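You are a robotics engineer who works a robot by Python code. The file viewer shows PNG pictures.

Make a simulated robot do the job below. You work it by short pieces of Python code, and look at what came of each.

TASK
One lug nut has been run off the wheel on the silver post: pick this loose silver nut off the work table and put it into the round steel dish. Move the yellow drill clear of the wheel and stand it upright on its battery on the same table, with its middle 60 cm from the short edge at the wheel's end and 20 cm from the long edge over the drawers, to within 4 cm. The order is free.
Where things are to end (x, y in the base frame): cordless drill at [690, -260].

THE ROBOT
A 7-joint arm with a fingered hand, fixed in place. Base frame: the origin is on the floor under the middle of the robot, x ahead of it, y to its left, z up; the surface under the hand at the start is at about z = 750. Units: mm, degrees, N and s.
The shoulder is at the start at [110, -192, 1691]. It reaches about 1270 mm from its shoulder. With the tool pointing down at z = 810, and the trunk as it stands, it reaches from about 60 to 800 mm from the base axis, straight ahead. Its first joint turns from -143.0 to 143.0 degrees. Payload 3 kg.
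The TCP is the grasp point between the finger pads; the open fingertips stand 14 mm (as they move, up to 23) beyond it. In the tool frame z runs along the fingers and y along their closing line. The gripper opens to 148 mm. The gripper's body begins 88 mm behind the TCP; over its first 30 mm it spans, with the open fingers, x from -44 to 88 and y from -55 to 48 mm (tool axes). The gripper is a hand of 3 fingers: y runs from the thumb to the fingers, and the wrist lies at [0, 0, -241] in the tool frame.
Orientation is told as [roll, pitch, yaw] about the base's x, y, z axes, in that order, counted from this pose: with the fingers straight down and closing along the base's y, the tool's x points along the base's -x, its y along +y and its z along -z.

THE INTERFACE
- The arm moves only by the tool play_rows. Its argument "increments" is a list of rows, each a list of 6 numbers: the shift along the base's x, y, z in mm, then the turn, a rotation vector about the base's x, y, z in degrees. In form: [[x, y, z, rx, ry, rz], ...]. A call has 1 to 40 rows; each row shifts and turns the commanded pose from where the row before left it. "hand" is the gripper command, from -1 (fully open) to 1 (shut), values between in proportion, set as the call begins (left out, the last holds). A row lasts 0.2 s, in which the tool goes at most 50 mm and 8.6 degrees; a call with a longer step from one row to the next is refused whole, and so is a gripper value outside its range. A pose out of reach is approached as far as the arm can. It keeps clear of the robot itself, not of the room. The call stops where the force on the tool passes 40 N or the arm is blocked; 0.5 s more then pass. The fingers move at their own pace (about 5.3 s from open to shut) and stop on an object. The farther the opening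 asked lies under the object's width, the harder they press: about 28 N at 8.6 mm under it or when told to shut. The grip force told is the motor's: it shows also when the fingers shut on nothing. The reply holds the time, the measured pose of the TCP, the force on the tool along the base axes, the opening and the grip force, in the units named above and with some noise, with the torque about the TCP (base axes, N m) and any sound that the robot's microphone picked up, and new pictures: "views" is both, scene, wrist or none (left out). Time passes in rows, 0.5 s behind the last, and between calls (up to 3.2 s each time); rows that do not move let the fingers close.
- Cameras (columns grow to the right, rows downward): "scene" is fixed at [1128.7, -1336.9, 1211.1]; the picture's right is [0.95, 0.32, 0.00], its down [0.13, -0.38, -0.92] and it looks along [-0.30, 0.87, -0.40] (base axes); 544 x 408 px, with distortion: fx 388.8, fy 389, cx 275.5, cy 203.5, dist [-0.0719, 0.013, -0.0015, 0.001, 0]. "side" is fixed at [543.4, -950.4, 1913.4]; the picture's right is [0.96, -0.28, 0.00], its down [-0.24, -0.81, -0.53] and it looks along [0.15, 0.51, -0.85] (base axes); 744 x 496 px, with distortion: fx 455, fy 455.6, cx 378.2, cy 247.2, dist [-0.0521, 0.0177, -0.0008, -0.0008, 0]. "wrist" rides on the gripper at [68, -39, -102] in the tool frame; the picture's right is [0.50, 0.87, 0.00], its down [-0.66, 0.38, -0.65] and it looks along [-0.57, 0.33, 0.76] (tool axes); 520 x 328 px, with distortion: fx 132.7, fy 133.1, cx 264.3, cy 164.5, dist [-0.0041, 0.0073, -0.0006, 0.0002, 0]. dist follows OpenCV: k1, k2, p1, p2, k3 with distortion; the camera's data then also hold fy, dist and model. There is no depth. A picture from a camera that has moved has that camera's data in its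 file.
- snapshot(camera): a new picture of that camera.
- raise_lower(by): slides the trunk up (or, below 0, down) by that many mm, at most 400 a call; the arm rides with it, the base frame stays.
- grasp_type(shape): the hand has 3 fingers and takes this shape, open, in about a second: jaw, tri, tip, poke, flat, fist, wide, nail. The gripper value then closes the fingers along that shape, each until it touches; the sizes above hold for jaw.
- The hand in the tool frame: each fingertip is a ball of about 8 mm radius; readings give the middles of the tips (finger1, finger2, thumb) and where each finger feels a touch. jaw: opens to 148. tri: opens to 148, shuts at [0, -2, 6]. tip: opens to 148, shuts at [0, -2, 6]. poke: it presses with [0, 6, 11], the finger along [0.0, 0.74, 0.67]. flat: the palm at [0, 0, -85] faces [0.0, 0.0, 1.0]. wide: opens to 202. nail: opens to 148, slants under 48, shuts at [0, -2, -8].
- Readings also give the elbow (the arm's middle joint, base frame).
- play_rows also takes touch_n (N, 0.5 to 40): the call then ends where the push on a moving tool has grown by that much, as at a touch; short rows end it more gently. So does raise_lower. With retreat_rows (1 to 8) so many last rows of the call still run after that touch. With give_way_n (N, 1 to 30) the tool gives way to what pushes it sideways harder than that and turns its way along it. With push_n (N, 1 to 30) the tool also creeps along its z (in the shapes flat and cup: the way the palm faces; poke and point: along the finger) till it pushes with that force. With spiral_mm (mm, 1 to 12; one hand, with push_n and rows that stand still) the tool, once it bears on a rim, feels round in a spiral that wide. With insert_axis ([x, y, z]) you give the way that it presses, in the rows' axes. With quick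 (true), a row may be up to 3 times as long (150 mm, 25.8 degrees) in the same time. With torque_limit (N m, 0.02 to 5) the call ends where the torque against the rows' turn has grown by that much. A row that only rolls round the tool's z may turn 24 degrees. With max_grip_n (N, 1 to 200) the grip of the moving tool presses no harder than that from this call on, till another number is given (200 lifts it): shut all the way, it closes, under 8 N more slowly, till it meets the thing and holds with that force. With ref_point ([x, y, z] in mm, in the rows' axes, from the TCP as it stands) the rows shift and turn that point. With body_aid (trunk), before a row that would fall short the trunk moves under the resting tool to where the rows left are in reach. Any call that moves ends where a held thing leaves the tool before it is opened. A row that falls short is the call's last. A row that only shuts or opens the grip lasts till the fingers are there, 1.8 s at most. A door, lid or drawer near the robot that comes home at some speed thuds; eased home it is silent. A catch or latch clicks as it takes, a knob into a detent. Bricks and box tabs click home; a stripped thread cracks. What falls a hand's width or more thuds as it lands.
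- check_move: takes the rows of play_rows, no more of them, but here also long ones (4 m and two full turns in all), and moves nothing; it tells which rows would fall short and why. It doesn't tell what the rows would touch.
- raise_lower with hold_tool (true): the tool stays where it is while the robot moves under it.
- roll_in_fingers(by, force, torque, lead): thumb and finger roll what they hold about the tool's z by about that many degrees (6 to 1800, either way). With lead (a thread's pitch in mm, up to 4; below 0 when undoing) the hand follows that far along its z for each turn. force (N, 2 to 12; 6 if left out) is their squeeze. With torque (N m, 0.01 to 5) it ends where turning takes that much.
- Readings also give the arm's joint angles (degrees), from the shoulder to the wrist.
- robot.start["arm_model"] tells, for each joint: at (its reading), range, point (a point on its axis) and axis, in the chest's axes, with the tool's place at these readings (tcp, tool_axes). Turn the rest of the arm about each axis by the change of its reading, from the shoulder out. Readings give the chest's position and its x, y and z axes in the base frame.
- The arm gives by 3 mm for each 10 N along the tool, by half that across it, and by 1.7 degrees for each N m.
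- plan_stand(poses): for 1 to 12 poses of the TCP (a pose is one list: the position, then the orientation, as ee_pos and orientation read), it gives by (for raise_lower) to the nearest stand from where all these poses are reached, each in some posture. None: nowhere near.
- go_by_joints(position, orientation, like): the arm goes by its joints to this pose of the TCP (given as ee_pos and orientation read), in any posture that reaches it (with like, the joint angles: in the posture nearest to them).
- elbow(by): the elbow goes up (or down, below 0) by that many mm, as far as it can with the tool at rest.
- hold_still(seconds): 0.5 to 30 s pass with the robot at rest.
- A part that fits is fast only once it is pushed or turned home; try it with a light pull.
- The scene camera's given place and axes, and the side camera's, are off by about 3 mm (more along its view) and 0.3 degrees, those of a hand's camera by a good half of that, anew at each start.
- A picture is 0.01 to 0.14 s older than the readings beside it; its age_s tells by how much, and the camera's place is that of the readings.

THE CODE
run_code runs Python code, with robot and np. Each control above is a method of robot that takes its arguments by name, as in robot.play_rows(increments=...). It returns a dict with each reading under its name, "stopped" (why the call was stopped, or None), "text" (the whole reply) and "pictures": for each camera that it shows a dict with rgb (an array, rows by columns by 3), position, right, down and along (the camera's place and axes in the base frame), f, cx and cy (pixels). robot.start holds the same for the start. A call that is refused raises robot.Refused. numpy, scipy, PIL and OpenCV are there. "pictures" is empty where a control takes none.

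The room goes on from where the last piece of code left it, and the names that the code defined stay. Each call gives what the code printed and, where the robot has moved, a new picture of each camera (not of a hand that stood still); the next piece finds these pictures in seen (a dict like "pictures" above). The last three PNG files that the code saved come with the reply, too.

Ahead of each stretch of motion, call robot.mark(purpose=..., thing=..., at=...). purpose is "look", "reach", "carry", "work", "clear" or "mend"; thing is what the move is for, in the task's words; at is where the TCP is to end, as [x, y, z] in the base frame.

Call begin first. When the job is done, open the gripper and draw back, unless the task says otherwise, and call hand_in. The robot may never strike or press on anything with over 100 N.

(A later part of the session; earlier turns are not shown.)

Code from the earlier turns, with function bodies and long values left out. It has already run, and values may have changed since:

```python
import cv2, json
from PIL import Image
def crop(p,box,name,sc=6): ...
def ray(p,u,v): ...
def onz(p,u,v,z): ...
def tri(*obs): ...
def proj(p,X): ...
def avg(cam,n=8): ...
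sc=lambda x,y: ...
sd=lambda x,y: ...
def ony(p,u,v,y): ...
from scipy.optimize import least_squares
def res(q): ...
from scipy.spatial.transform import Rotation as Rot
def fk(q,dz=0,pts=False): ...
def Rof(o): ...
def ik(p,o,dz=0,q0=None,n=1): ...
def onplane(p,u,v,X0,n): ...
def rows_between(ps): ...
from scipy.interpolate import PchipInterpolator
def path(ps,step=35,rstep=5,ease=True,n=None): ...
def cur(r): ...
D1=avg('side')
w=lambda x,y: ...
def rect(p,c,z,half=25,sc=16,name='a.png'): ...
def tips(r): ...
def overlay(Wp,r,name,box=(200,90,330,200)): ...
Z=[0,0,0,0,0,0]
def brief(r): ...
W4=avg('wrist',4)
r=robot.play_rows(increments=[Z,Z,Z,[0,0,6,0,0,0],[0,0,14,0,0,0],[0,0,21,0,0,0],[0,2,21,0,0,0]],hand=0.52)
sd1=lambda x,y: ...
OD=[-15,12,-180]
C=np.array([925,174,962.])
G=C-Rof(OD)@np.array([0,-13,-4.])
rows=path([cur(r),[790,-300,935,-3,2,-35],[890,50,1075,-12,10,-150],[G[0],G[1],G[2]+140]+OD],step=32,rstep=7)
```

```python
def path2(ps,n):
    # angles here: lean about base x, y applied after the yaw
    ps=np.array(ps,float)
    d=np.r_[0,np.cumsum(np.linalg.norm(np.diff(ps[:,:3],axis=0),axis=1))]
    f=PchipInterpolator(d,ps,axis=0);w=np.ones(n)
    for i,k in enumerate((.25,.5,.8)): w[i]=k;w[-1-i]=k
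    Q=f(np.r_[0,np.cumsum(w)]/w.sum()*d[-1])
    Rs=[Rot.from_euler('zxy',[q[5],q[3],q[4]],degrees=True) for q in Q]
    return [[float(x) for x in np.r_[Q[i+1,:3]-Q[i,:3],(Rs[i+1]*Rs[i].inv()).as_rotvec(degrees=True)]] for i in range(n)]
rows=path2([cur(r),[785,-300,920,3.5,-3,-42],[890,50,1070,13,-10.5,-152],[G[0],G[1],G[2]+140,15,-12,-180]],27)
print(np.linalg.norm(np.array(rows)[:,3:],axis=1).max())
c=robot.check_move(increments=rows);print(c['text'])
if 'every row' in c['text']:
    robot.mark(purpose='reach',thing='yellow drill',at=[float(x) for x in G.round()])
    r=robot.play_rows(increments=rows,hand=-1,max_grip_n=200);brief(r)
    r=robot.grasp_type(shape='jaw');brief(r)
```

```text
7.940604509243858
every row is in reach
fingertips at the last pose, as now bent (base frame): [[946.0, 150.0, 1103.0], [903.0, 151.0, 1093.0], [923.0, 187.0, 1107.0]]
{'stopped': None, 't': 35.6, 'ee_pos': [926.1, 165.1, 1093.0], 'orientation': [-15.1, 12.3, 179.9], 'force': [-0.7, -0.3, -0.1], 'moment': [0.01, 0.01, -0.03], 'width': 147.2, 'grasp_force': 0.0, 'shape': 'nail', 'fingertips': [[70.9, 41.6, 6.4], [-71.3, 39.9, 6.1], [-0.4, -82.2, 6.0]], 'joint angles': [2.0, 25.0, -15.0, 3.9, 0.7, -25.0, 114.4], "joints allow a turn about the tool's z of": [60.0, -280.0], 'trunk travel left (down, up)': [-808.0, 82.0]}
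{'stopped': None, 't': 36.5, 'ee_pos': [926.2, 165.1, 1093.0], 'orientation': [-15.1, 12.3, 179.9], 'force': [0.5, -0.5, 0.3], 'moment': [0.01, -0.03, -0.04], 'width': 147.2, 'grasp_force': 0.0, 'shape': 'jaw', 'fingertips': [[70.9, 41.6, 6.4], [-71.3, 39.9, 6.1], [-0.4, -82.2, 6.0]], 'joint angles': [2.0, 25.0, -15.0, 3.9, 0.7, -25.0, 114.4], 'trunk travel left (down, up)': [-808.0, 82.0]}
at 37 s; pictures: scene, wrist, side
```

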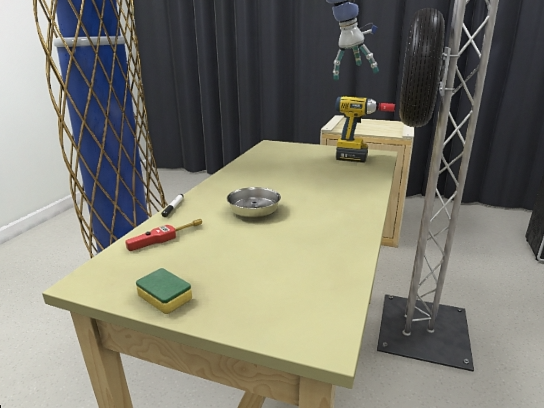

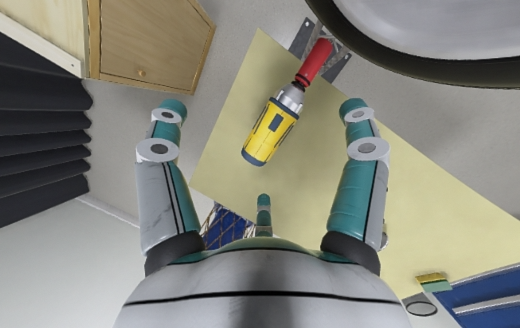

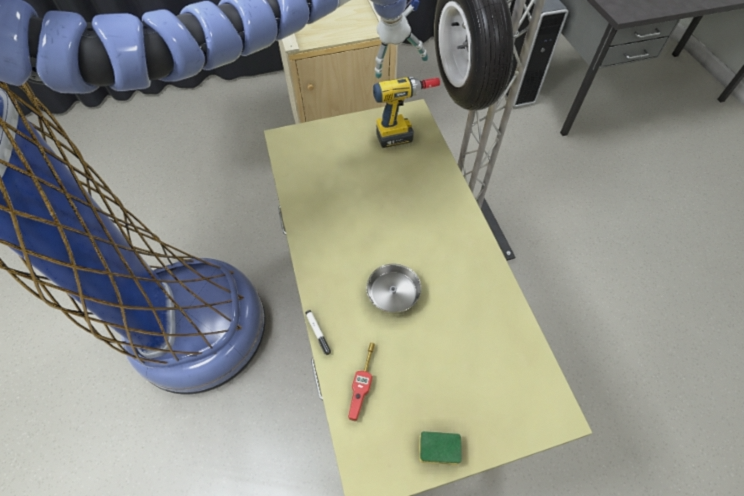

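```python
def avgw(n=8):
    ps=[robot.snapshot(camera='wrist')['pictures']['wrist'] for i in range(n)]
    p=dict(ps[0])
    for k in('rgb','position','right','down','along'): p[k]=np.mean([q[k].astype(float) for q in ps],0)
    p['cx']-=1.8;p['cy']-=1.0
    return p
W5=avgw();print(W5['position'])
rect(W5,[950,174],962,half=130,sc=4,name='a.png')
im=np.array(Image.open('a.png'))
for x in range(850,1080,25): cv2.putText(im,str(x),((x-820)*4-12,340),0,.45,(255,0,0));cv2.line(im,((x-820)*4,345),((x-820)*4,365),(255,0,0))
Image.fromarray(im[300:740]).save('a.png')
overlay(W5,r,'b.png',(140,85,390,215))
```

```text
[ 970.1  177.1 1214.5]
at 37 s; pictures: a.png, b.png
```

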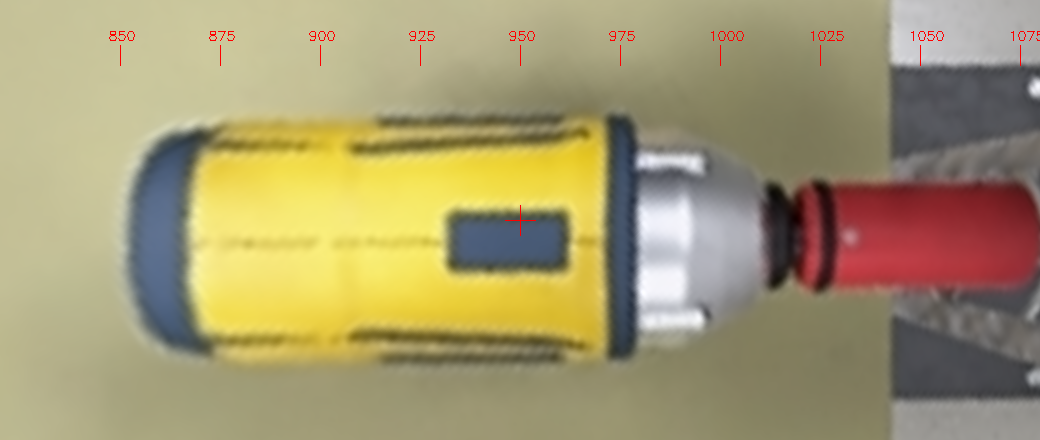

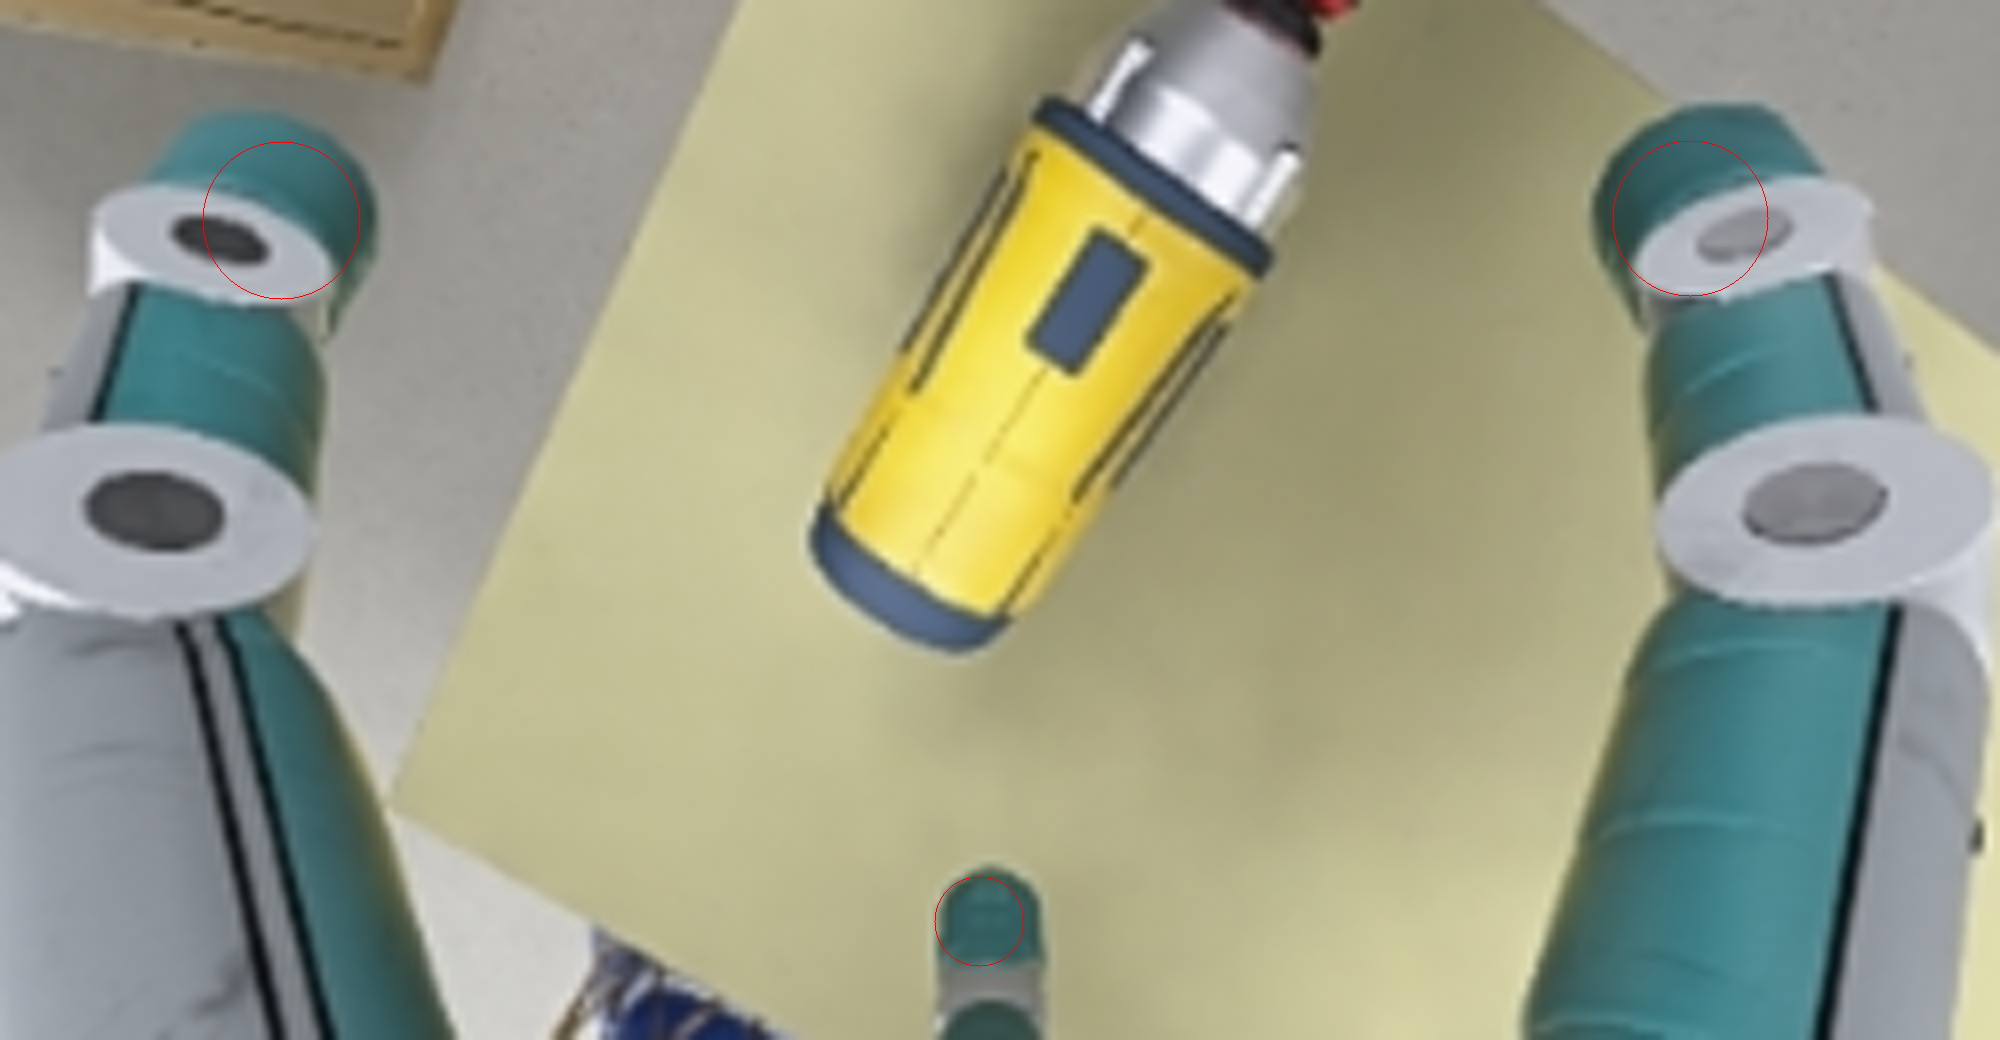

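```python
print(tips(r).round())
r=robot.raise_lower(by=-140);brief(r);print(tips(r).round())
W6=avgw();S6=avg('scene',4);D6=avg('side',4)
crop(S6,(315,65,410,170),'a.png',9);crop(D6,(350,35,460,155),'b.png',8)
rect(W6,[950,171.5],962,half=130,sc=4,name='c.png')
```

```text
[[ 999.  126. 1091.]
 [ 860.  128. 1062.]
 [ 923.  246. 1108.]]
{'stopped': None, 't': 38.8, 'ee_pos': [925.1, 165.6, 954.8], 'orientation': [-15.1, 12.3, 179.9], 'force': [-0.7, 0.0, 0.2], 'moment': [0.01, -0.02, -0.03], 'width': 147.2, 'grasp_force': 0.1, 'shape': 'jaw', 'fingertips': [[70.9, 41.6, 6.4], [-71.3, 39.9, 6.1], [-0.4, -82.2, 6.0]], 'joint angles': [2.6, 25.4, -15.4, 3.4, 0.9, -24.7, 114.7], 'trunk travel left (down, up)': [-668.0, 222.0]}
[[998. 127. 953.]
 [859. 129. 924.]
 [922. 247. 970.]]
at 39 s; pictures: scene, wrist, side, a.png, b.png, c.png
```

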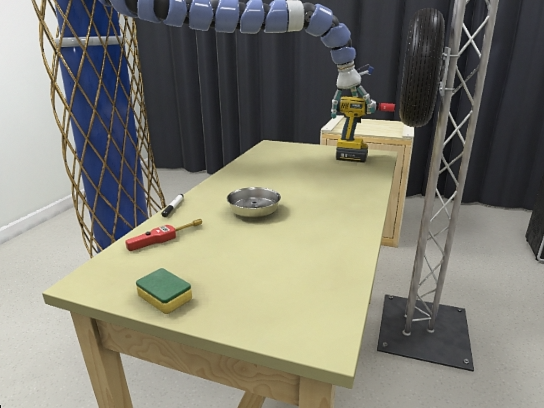

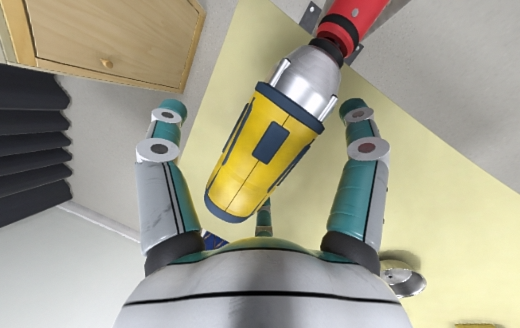

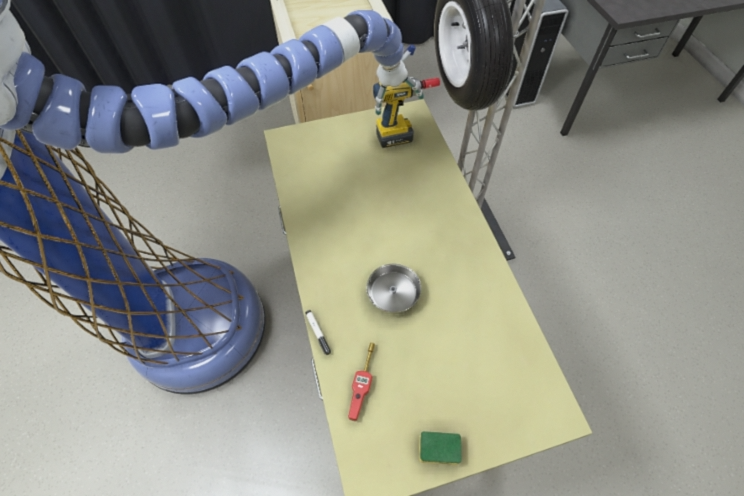

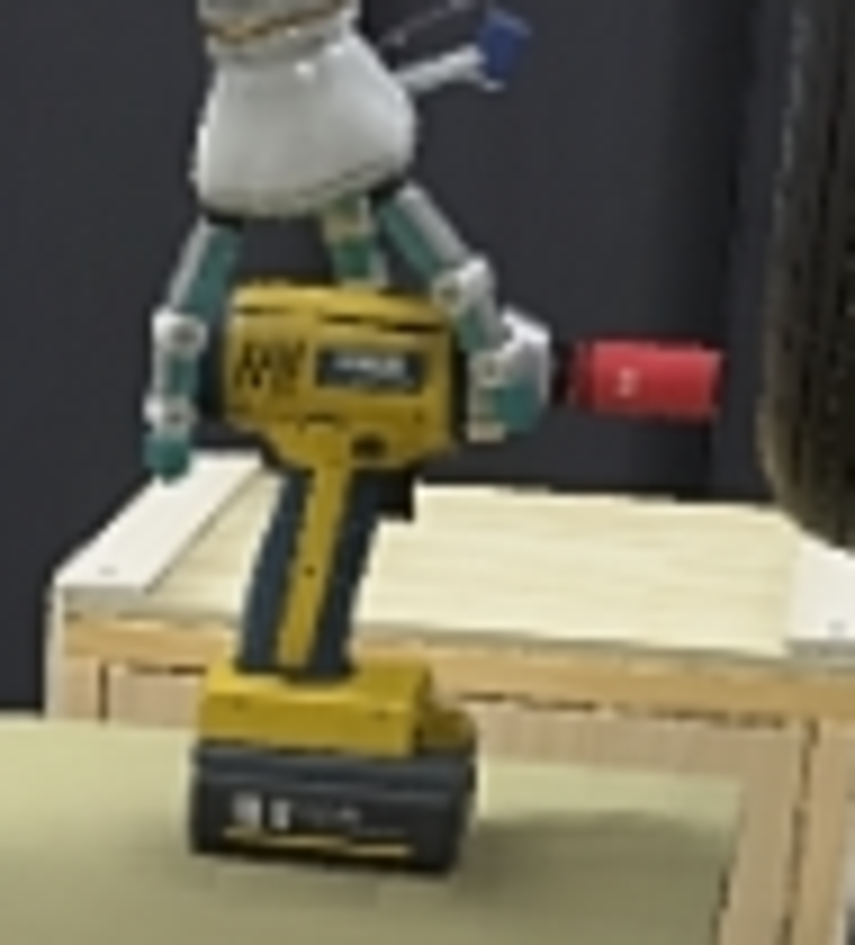

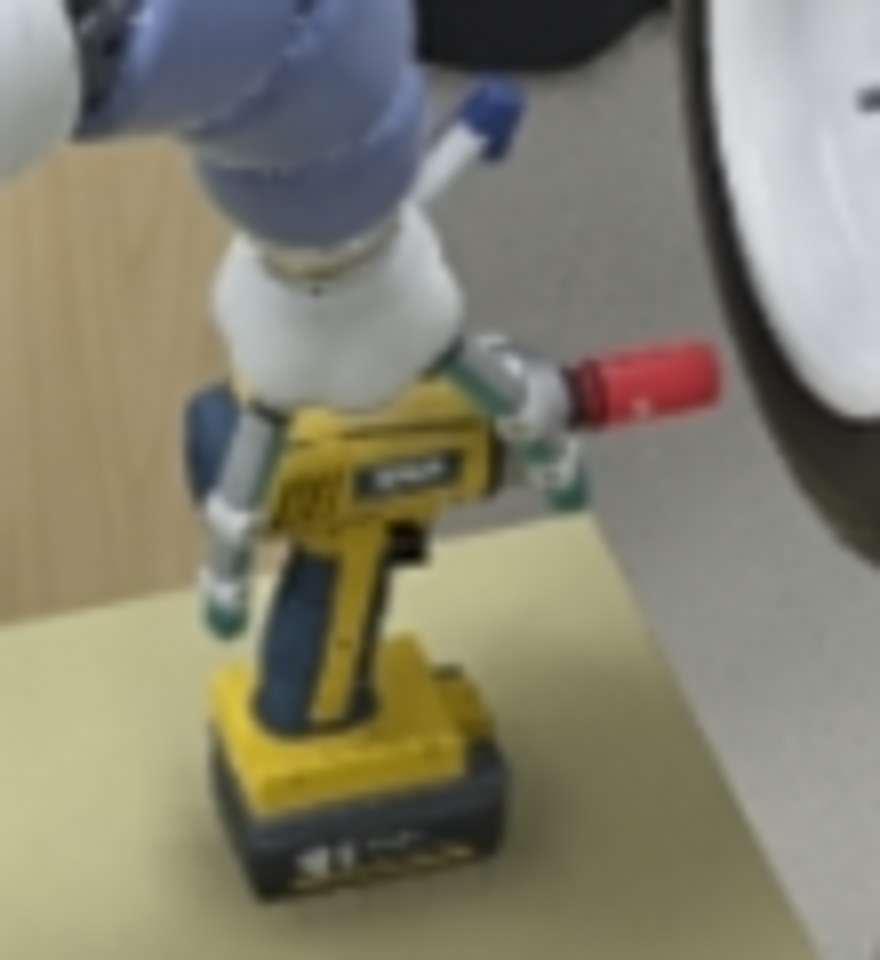

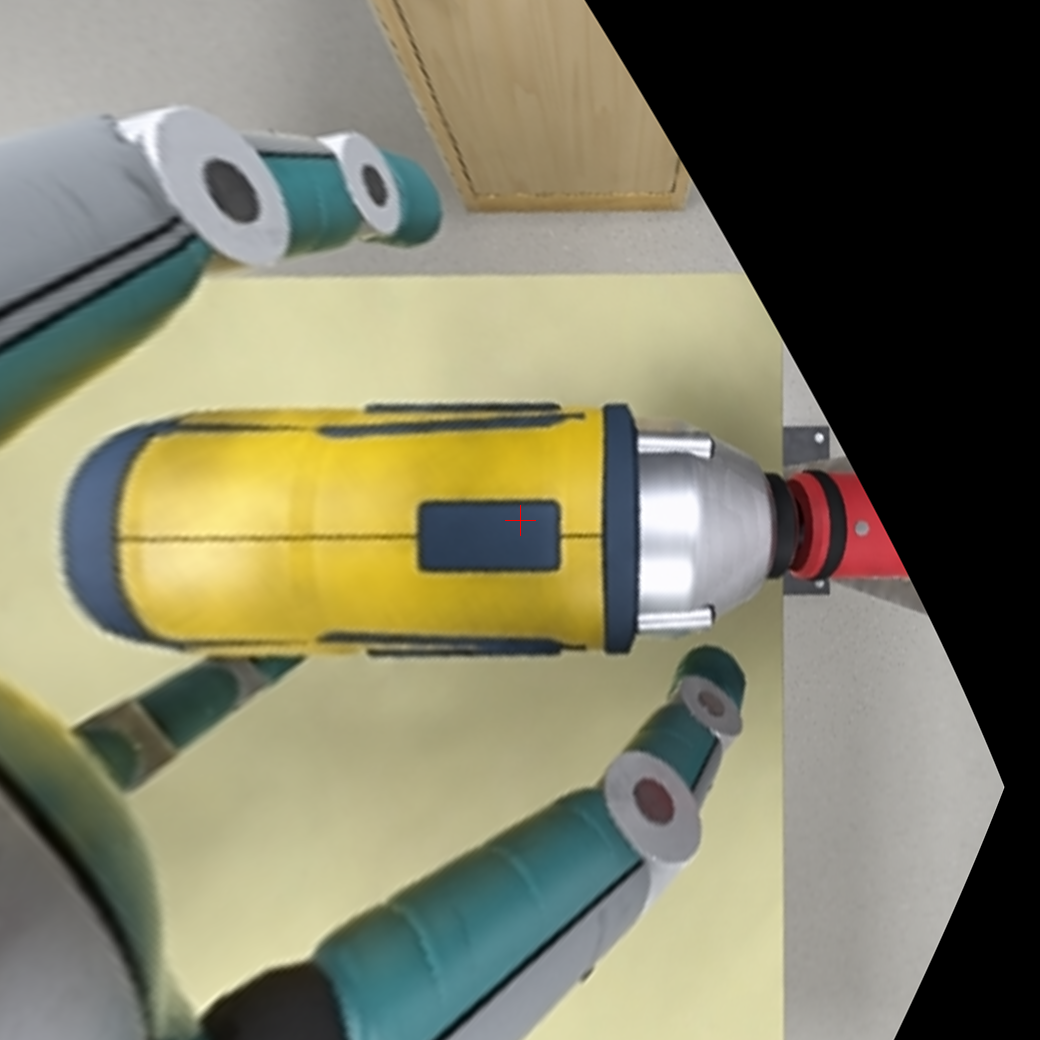

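```python
robot.mark(purpose='reach',thing='yellow drill',at=[927,158,953])
d=(np.array([926.5,158,953])-r['ee_pos'])/5
r=robot.play_rows(increments=[list(d)+[0,0,0]]*5+[Z]*2,hand=-0.42);brief(r);print(tips(r).round())
W7=avgw();S7=avg('scene',4)
crop(S7,(315,65,410,170),'a.png',9)
rect(W7,[930,169.5],962,half=110,sc=4,name='c.png')
```

```text
{'stopped': None, 't': 40.3, 'ee_pos': [927.1, 157.6, 951.8], 'orientation': [-15.1, 12.3, 179.9], 'force': [0.4, 0.4, -0.3], 'mean force': [-0.04, 0.05, 0.06], 'moment': [-0.02, -0.01, 0.02], 'width': 103.8, 'grasp_force': 0.0, 'shape': 'jaw', 'fingertips': [[52.2, 29.5, 5.8], [-51.5, 30.1, 6.0], [-0.3, -59.7, 5.7]], 'joint angles': [3.4, 25.1, -15.5, 3.7, 0.7, -24.9, 114.1], "joints allow a turn about the tool's z of": [60.0, -280.0], 'trunk travel left (down, up)': [-668.0, 222.0]}
[[981. 131. 950.]
 [880. 130. 928.]
 [925. 217. 962.]]
at 40 s; pictures: scene, wrist, side, a.png, c.png
```

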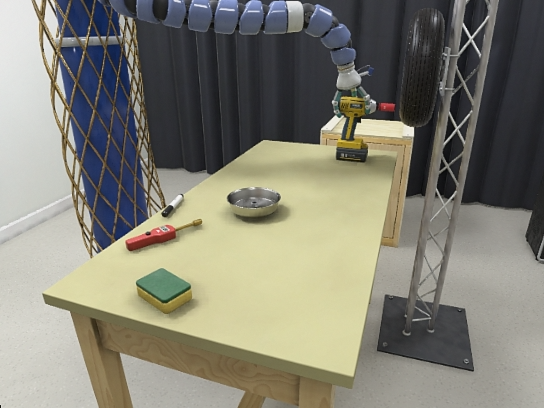

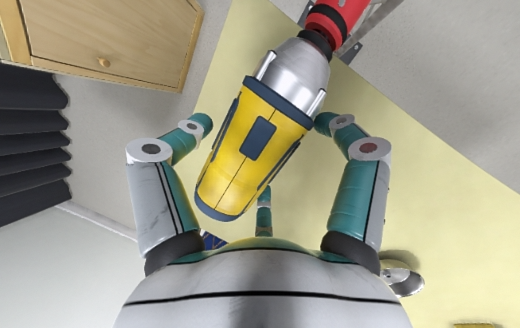

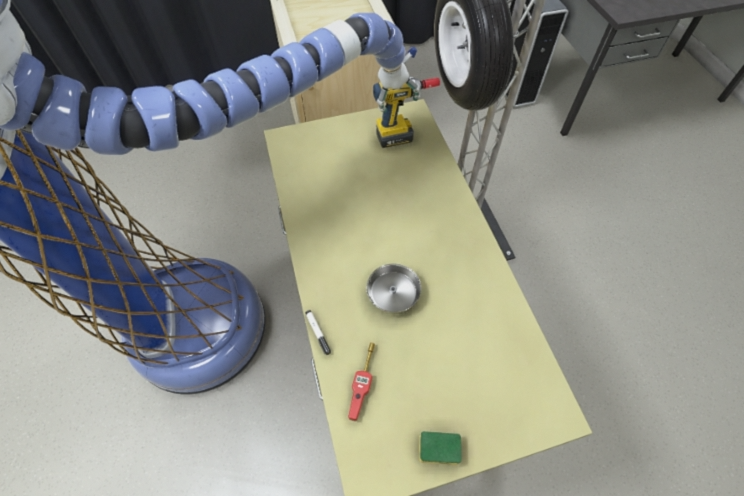

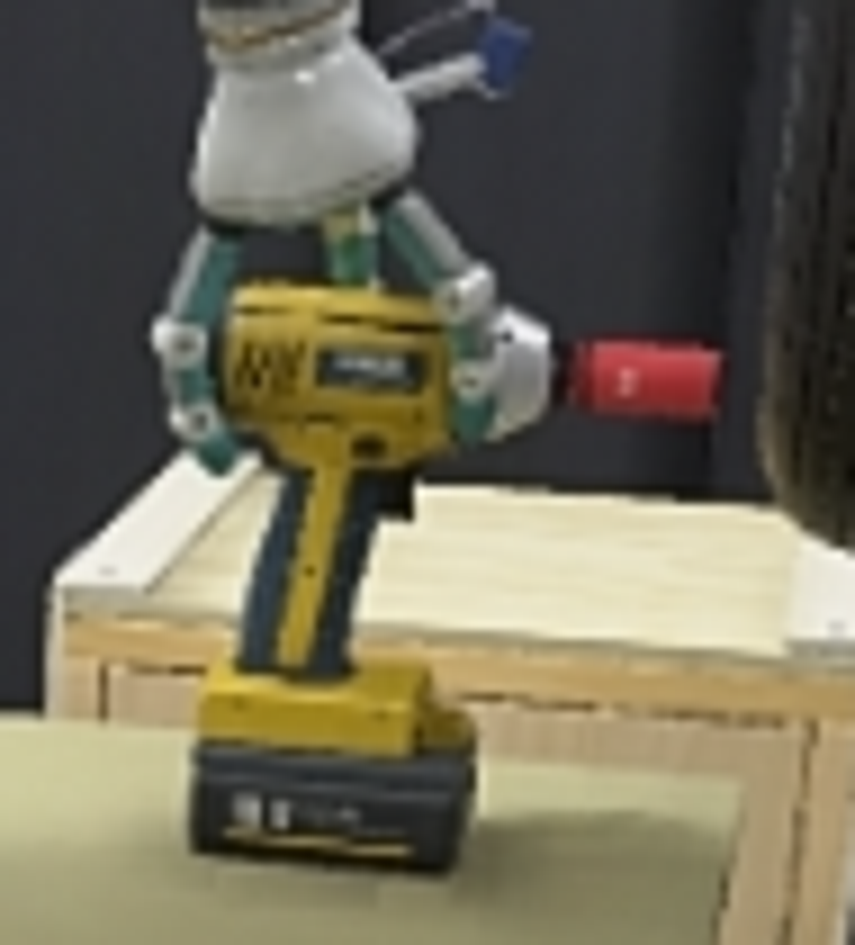

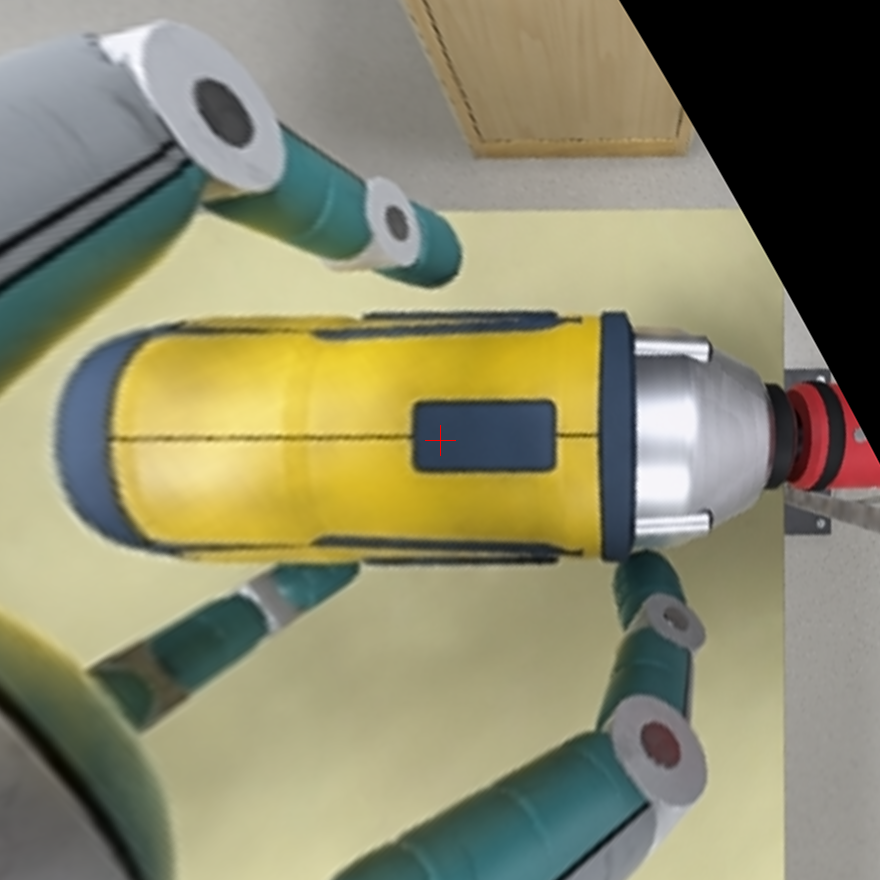

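```python
Rt=Rof(r['orientation']);ee=np.array(r['ee_pos'])
for uv in [(192,125.5),(149.5,148.5)]:
    X=onplane(W7,*uv,ee+Rt@[9,0,0],Rt[:,0]);print((Rt.T@(X-ee)).round(1))
def finger(rt):
    # planar chain, third joint bending about as the second
    def f(a):
        A=np.cumsum([a[0],a[1],a[1]*0.7]);L=np.array([49,32,24.])
        return np.c_[40+np.r_[0,np.cumsum(L*np.sin(A))],-88+np.r_[0,np.cumsum(L*np.cos(A))]]
    a=least_squares(lambda a:f(a)[-1]-[rt,6],[.6,-.5]).x;return f(a)
print(finger(82).round(),finger(60).round(),finger(45).round())
FS={rt:finger(rt) for rt in np.arange(66,20,-.5)}
def contacts(tcp):
    out=[]
    for az in (30,150,-90):
        for rt,F in FS.items():
            pts=np.vstack([np.linspace(F[i],F[i+1],15) for i in range(3)])
            X=tcp+np.c_[pts[:,0]*np.cos(np.radians(az)),pts[:,0]*np.sin(np.radians(az)),pts[:,1]]@Rt.T
            d=np.hypot(X[:,1]-170.3,X[:,2]-962);i=d.argmin()
            if d[i]<38.7: out.append((float(rt),round(X[i,0]),round(np.degrees(np.arcsin((962-X[i,2])/d[i]))),int(i),X[-1].round().tolist()));break
    return out
for z in (952,944,938):
    for y in (158,160,162): print(y,z,contacts(np.array([927,y,z])))
print(robot.check_move(increments=[[0,3,-14,0,0,0],[3,3,-5,0,0,0]])['text'])
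```

```text
[  9.  -61.4 -14.6]
[  9.  -68.5 -47.9]
[[ 40. -88.]
 [ 68. -48.]
 [ 79. -18.]
 [ 82.   6.]] [[ 40. -88.]
 [ 69. -48.]
 [ 69. -16.]
 [ 60.   6.]] [[ 40. -88.]
 [ 64. -45.]
 [ 59. -14.]
 [ 45.   6.]]
158 952 [(53.0, 975, 19, 44, [975.0, 134.0, 949.0]), (35.5, 899, 44, 44, [899.0, 142.0, 935.0]), (51.0, 925, 4, 44, [925.0, 209.0, 959.0])]
160 952 [(57.5, 978, 19, 44, [978.0, 134.0, 950.0]), (38.0, 896, 44, 43, [897.0, 143.0, 934.0]), (48.5, 926, 5, 44, [926.0, 208.0, 959.0])]
162 952 [(61.5, 982, 18, 44, [982.0, 134.0, 950.0]), (40.5, 893, 43, 42, [895.0, 144.0, 934.0]), (46.5, 926, 6, 44, [926.0, 208.0, 958.0])]
158 944 [(44.5, 968, 31, 43, [967.0, 138.0, 941.0]), (24.5, 906, 51, 42, [908.0, 148.0, 931.0]), (49.5, 926, 17, 44, [926.0, 207.0, 951.0])]
160 944 [(49.0, 972, 30, 43, [971.0, 138.0, 941.0]), (27.0, 901, 49, 40, [906.0, 149.0, 930.0]), (47.0, 926, 18, 44, [926.0, 207.0, 950.0])]
162 944 [(53.5, 976, 27, 42, [975.0, 138.0, 941.0]), (29.5, 898, 49, 39, [904.0, 149.0, 929.0]), (45.0, 926, 18, 44, [926.0, 207.0, 950.0])]
158 938 [(35.5, 962, 36, 40, [959.0, 142.0, 934.0]), (47.0, 925, 20, 41, [926.0, 205.0, 944.0])]
160 938 [(40.5, 967, 32, 39, [964.0, 142.0, 935.0]), (44.5, 925, 21, 41, [926.0, 205.0, 944.0])]
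162 938 [(45.5, 971, 31, 39, [968.0, 142.0, 935.0]), (21.0, 889, 30, 25, [911.0, 153.0, 926.0]), (42.0, 925, 22, 41, [926.0, 204.0, 943.0])]
every row is in reach
fingertips at the last pose, as now bent (base frame): [[984.0, 136.0, 930.0], [882.0, 136.0, 908.0], [928.0, 223.0, 942.0]]
at 40 s; pictures: scene, wrist, side
```

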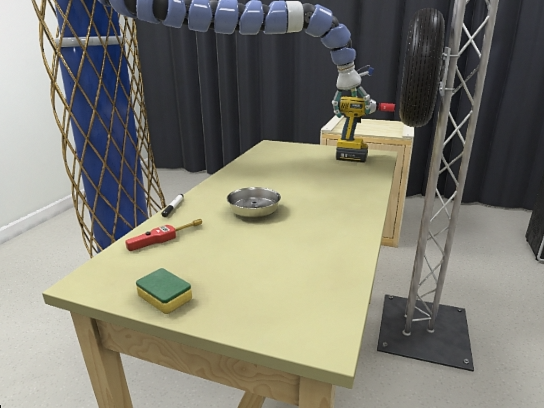

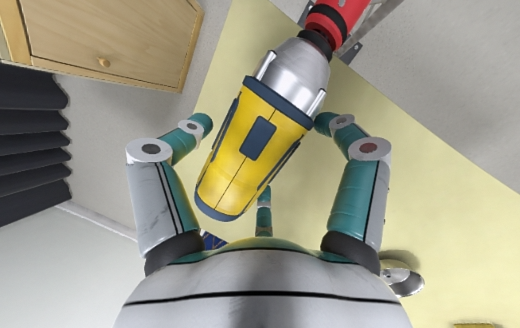

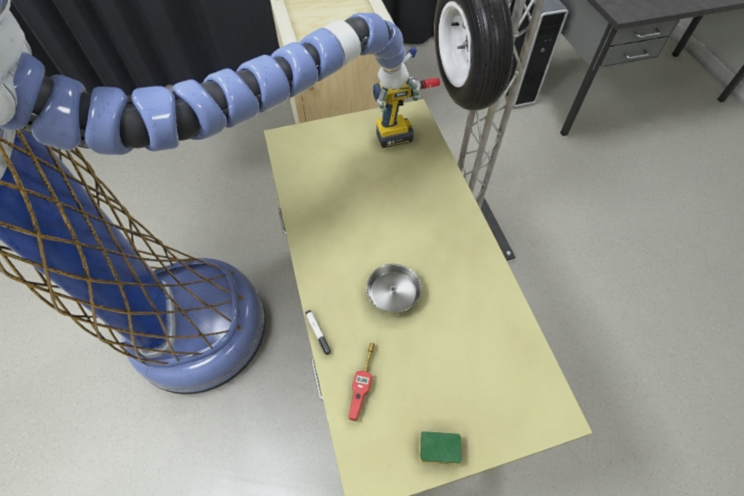

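```python
robot.mark(purpose='reach',thing='yellow drill',at=[927,161,945])
d=(np.array([927,160.5,945])-r['ee_pos'])/2
r=robot.play_rows(increments=[list(d)+[0,0,0]]*2+[Z]*12,hand=1);brief(r);print(tips(r).round())
if 'touch' in r: print([None if t is None else (np.array(r['ee_pos'])+Rof(r['orientation'])@t).round() for t in r['touch']])
W8=avgw();S8=avg('scene',4);D8=avg('side',4)
crop(S8,(315,65,410,170),'a.png',9);crop(D8,(350,35,460,155),'b.png',8)
rect(W8,[930,169.5],962,half=110,sc=4,name='c.png')
```

```text
{'stopped': None, 't': 43.4, 'ee_pos': [927.3, 159.0, 944.1], 'orientation': [-15.1, 12.3, 179.8], 'force': [0.9, -2.9, -1.0], 'mean force': [0.54, -1.19, -0.61], 'moment': [0.03, 0.05, -0.07], 'width': 73.6, 'grasp_force': 0.1, 'shape': 'jaw', 'fingertips': [[31.1, 20.3, 6.0], [-25.7, 16.0, 5.9], [0.0, -58.3, 6.2]], 'touch': [[33.6, 14.7, 1.7], None, None], 'joint angles': [2.6, 25.3, -15.1, 3.2, 1.1, -24.4, 114.1], "joints allow a turn about the tool's z of": [60.0, -280.0], 'trunk travel left (down, up)': [-668.0, 222.0]}
[[960. 141. 940.]
 [904. 145. 929.]
 [926. 217. 953.]]
[array([961., 145., 946.]), None, None]
at 44 s; pictures: scene, wrist, side, a.png, b.png, c.png
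```

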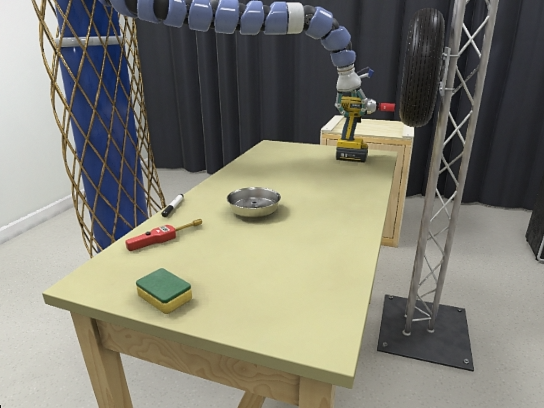

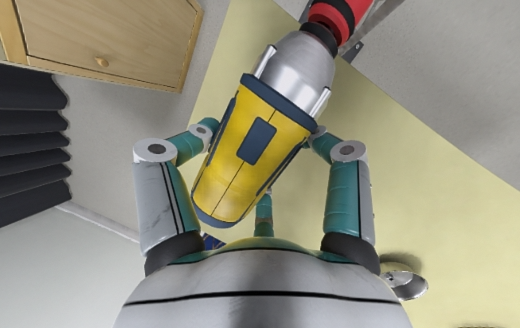

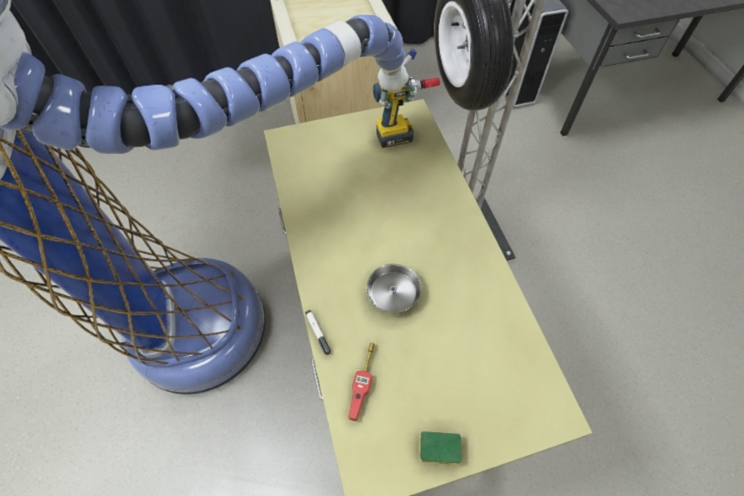

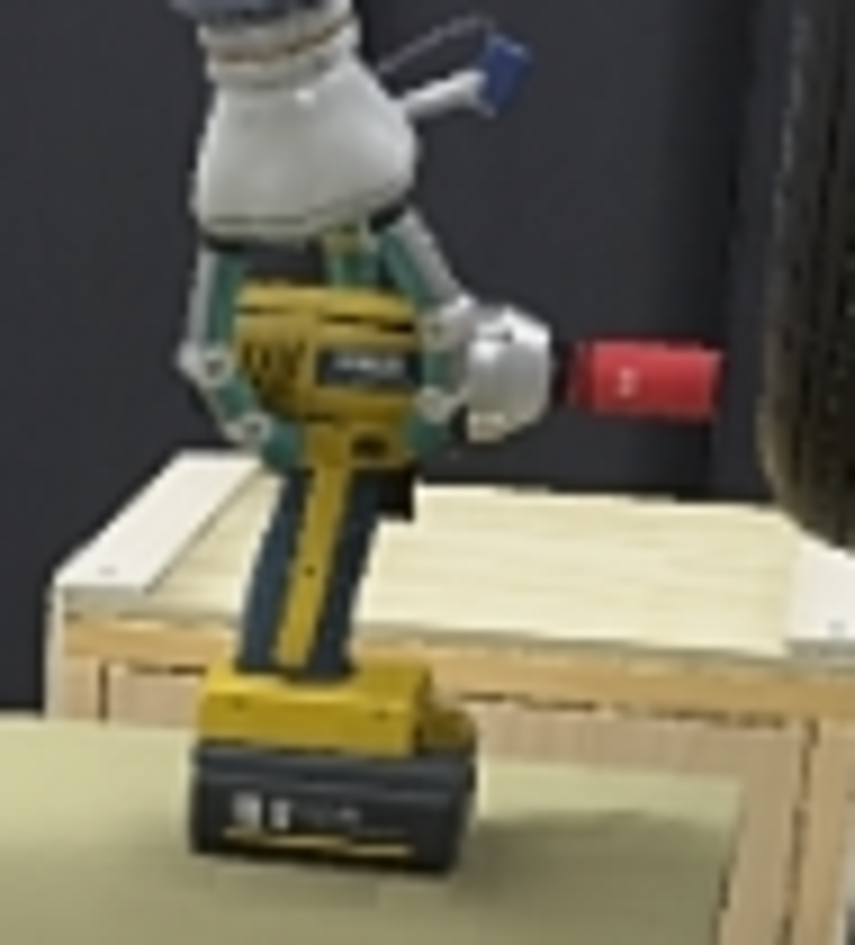

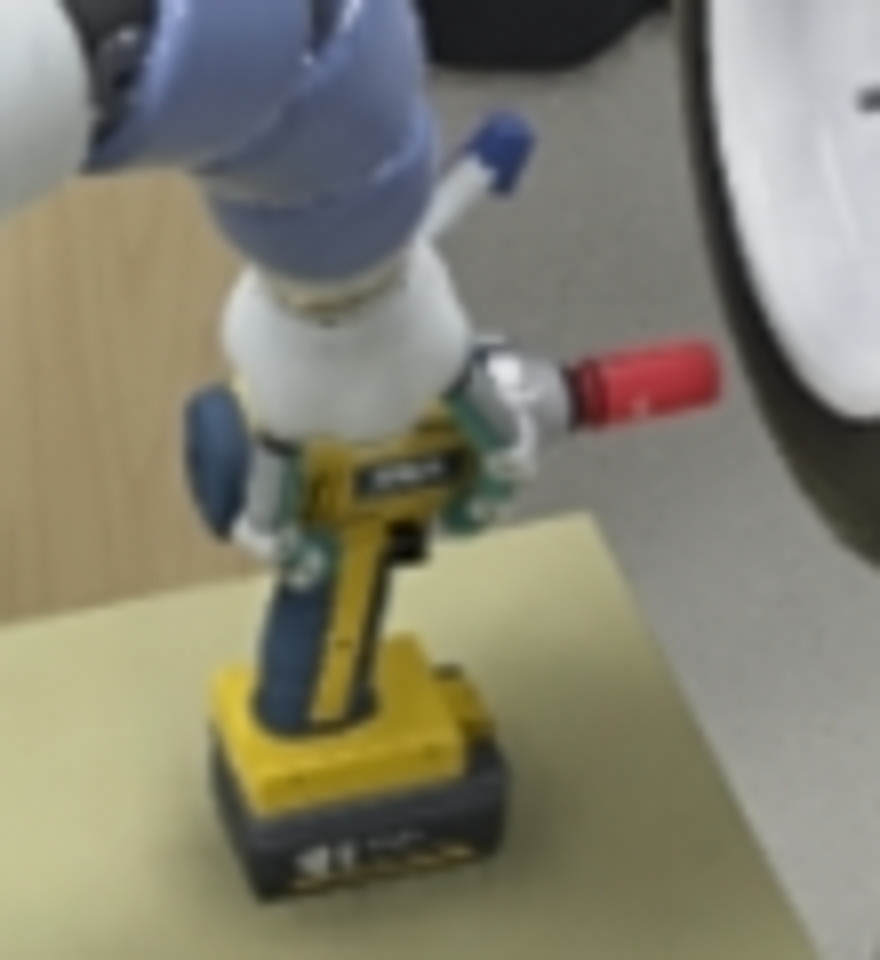

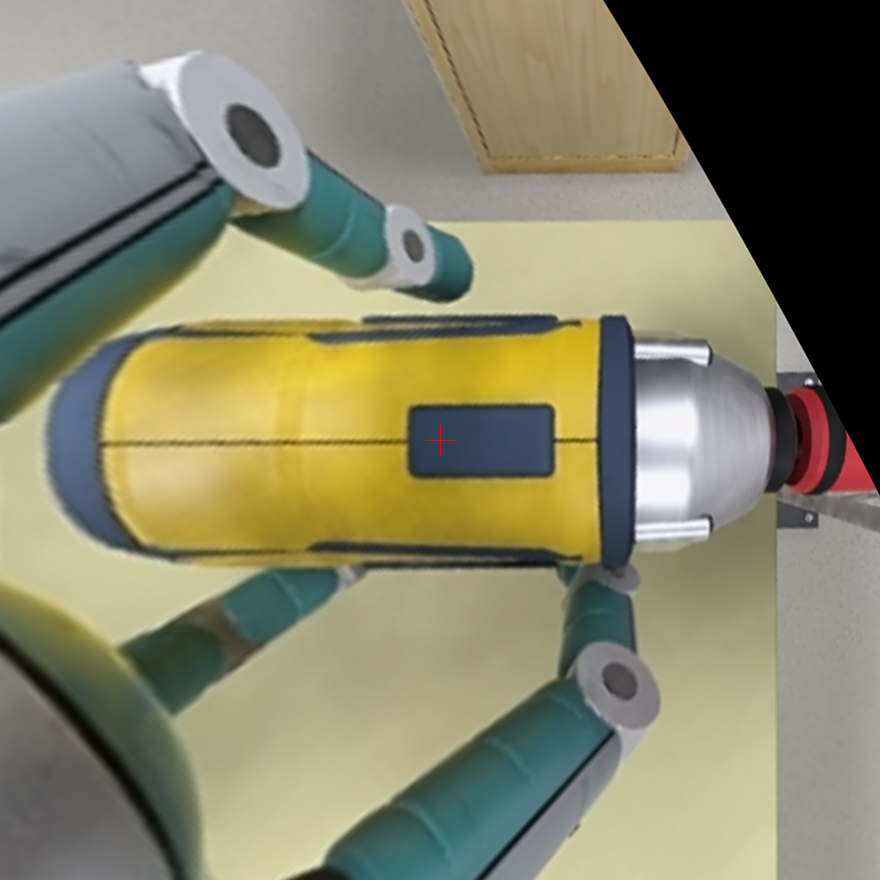

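```python
def show(r):
    brief(r);print(tips(r).round().tolist())
    if 'touch' in r: print([None if t is None else (np.array(r['ee_pos'])+Rof(r['orientation'])@t).round() for t in r['touch']])
r=robot.play_rows(increments=[Z]*5,hand=1);show(r)
W8=avgw();S8=avg('scene',4);D8=avg('side',4)
crop(S8,(315,65,410,170),'a.png',9);crop(D8,(350,35,460,155),'b.png',8)
rect(W8,[930,169.5],962,half=110,sc=4,name='c.png')
```

```text
{'stopped': None, 't': 45.3, 'ee_pos': [928.1, 157.4, 943.2], 'orientation': [-14.1, 12.4, -179.9], 'force': [2.2, -5.0, -1.3], 'mean force': [1.81, -3.22, 0.2], 'moment': [-0.46, -0.06, 0.0], 'width': 55.1, 'grasp_force': 28.1, 'shape': 'jaw', 'fingertips': [[18.9, 15.5, 3.8], [-10.0, 14.1, 2.0], [-0.5, -46.5, 4.8]], 'touch': [[18.5, 13.7, 3.4], [-8.4, 9.2, 5.9], [0.2, -44.1, -6.0]], 'joint angles': [2.4, 25.4, -15.1, 3.0, 0.5, -24.3, 114.3], "joints allow a turn about the tool's z of": [60.0, -280.0], 'trunk travel left (down, up)': [-668.0, 222.0]}
[[948.0, 143.0, 940.0], [920.0, 144.0, 936.0], [926.0, 204.0, 950.0]]
[array([948., 145., 941.]), array([922., 150., 934.]), array([925., 199., 959.])]
at 45 s; pictures: scene, wrist, side, a.png, b.png, c.png
```

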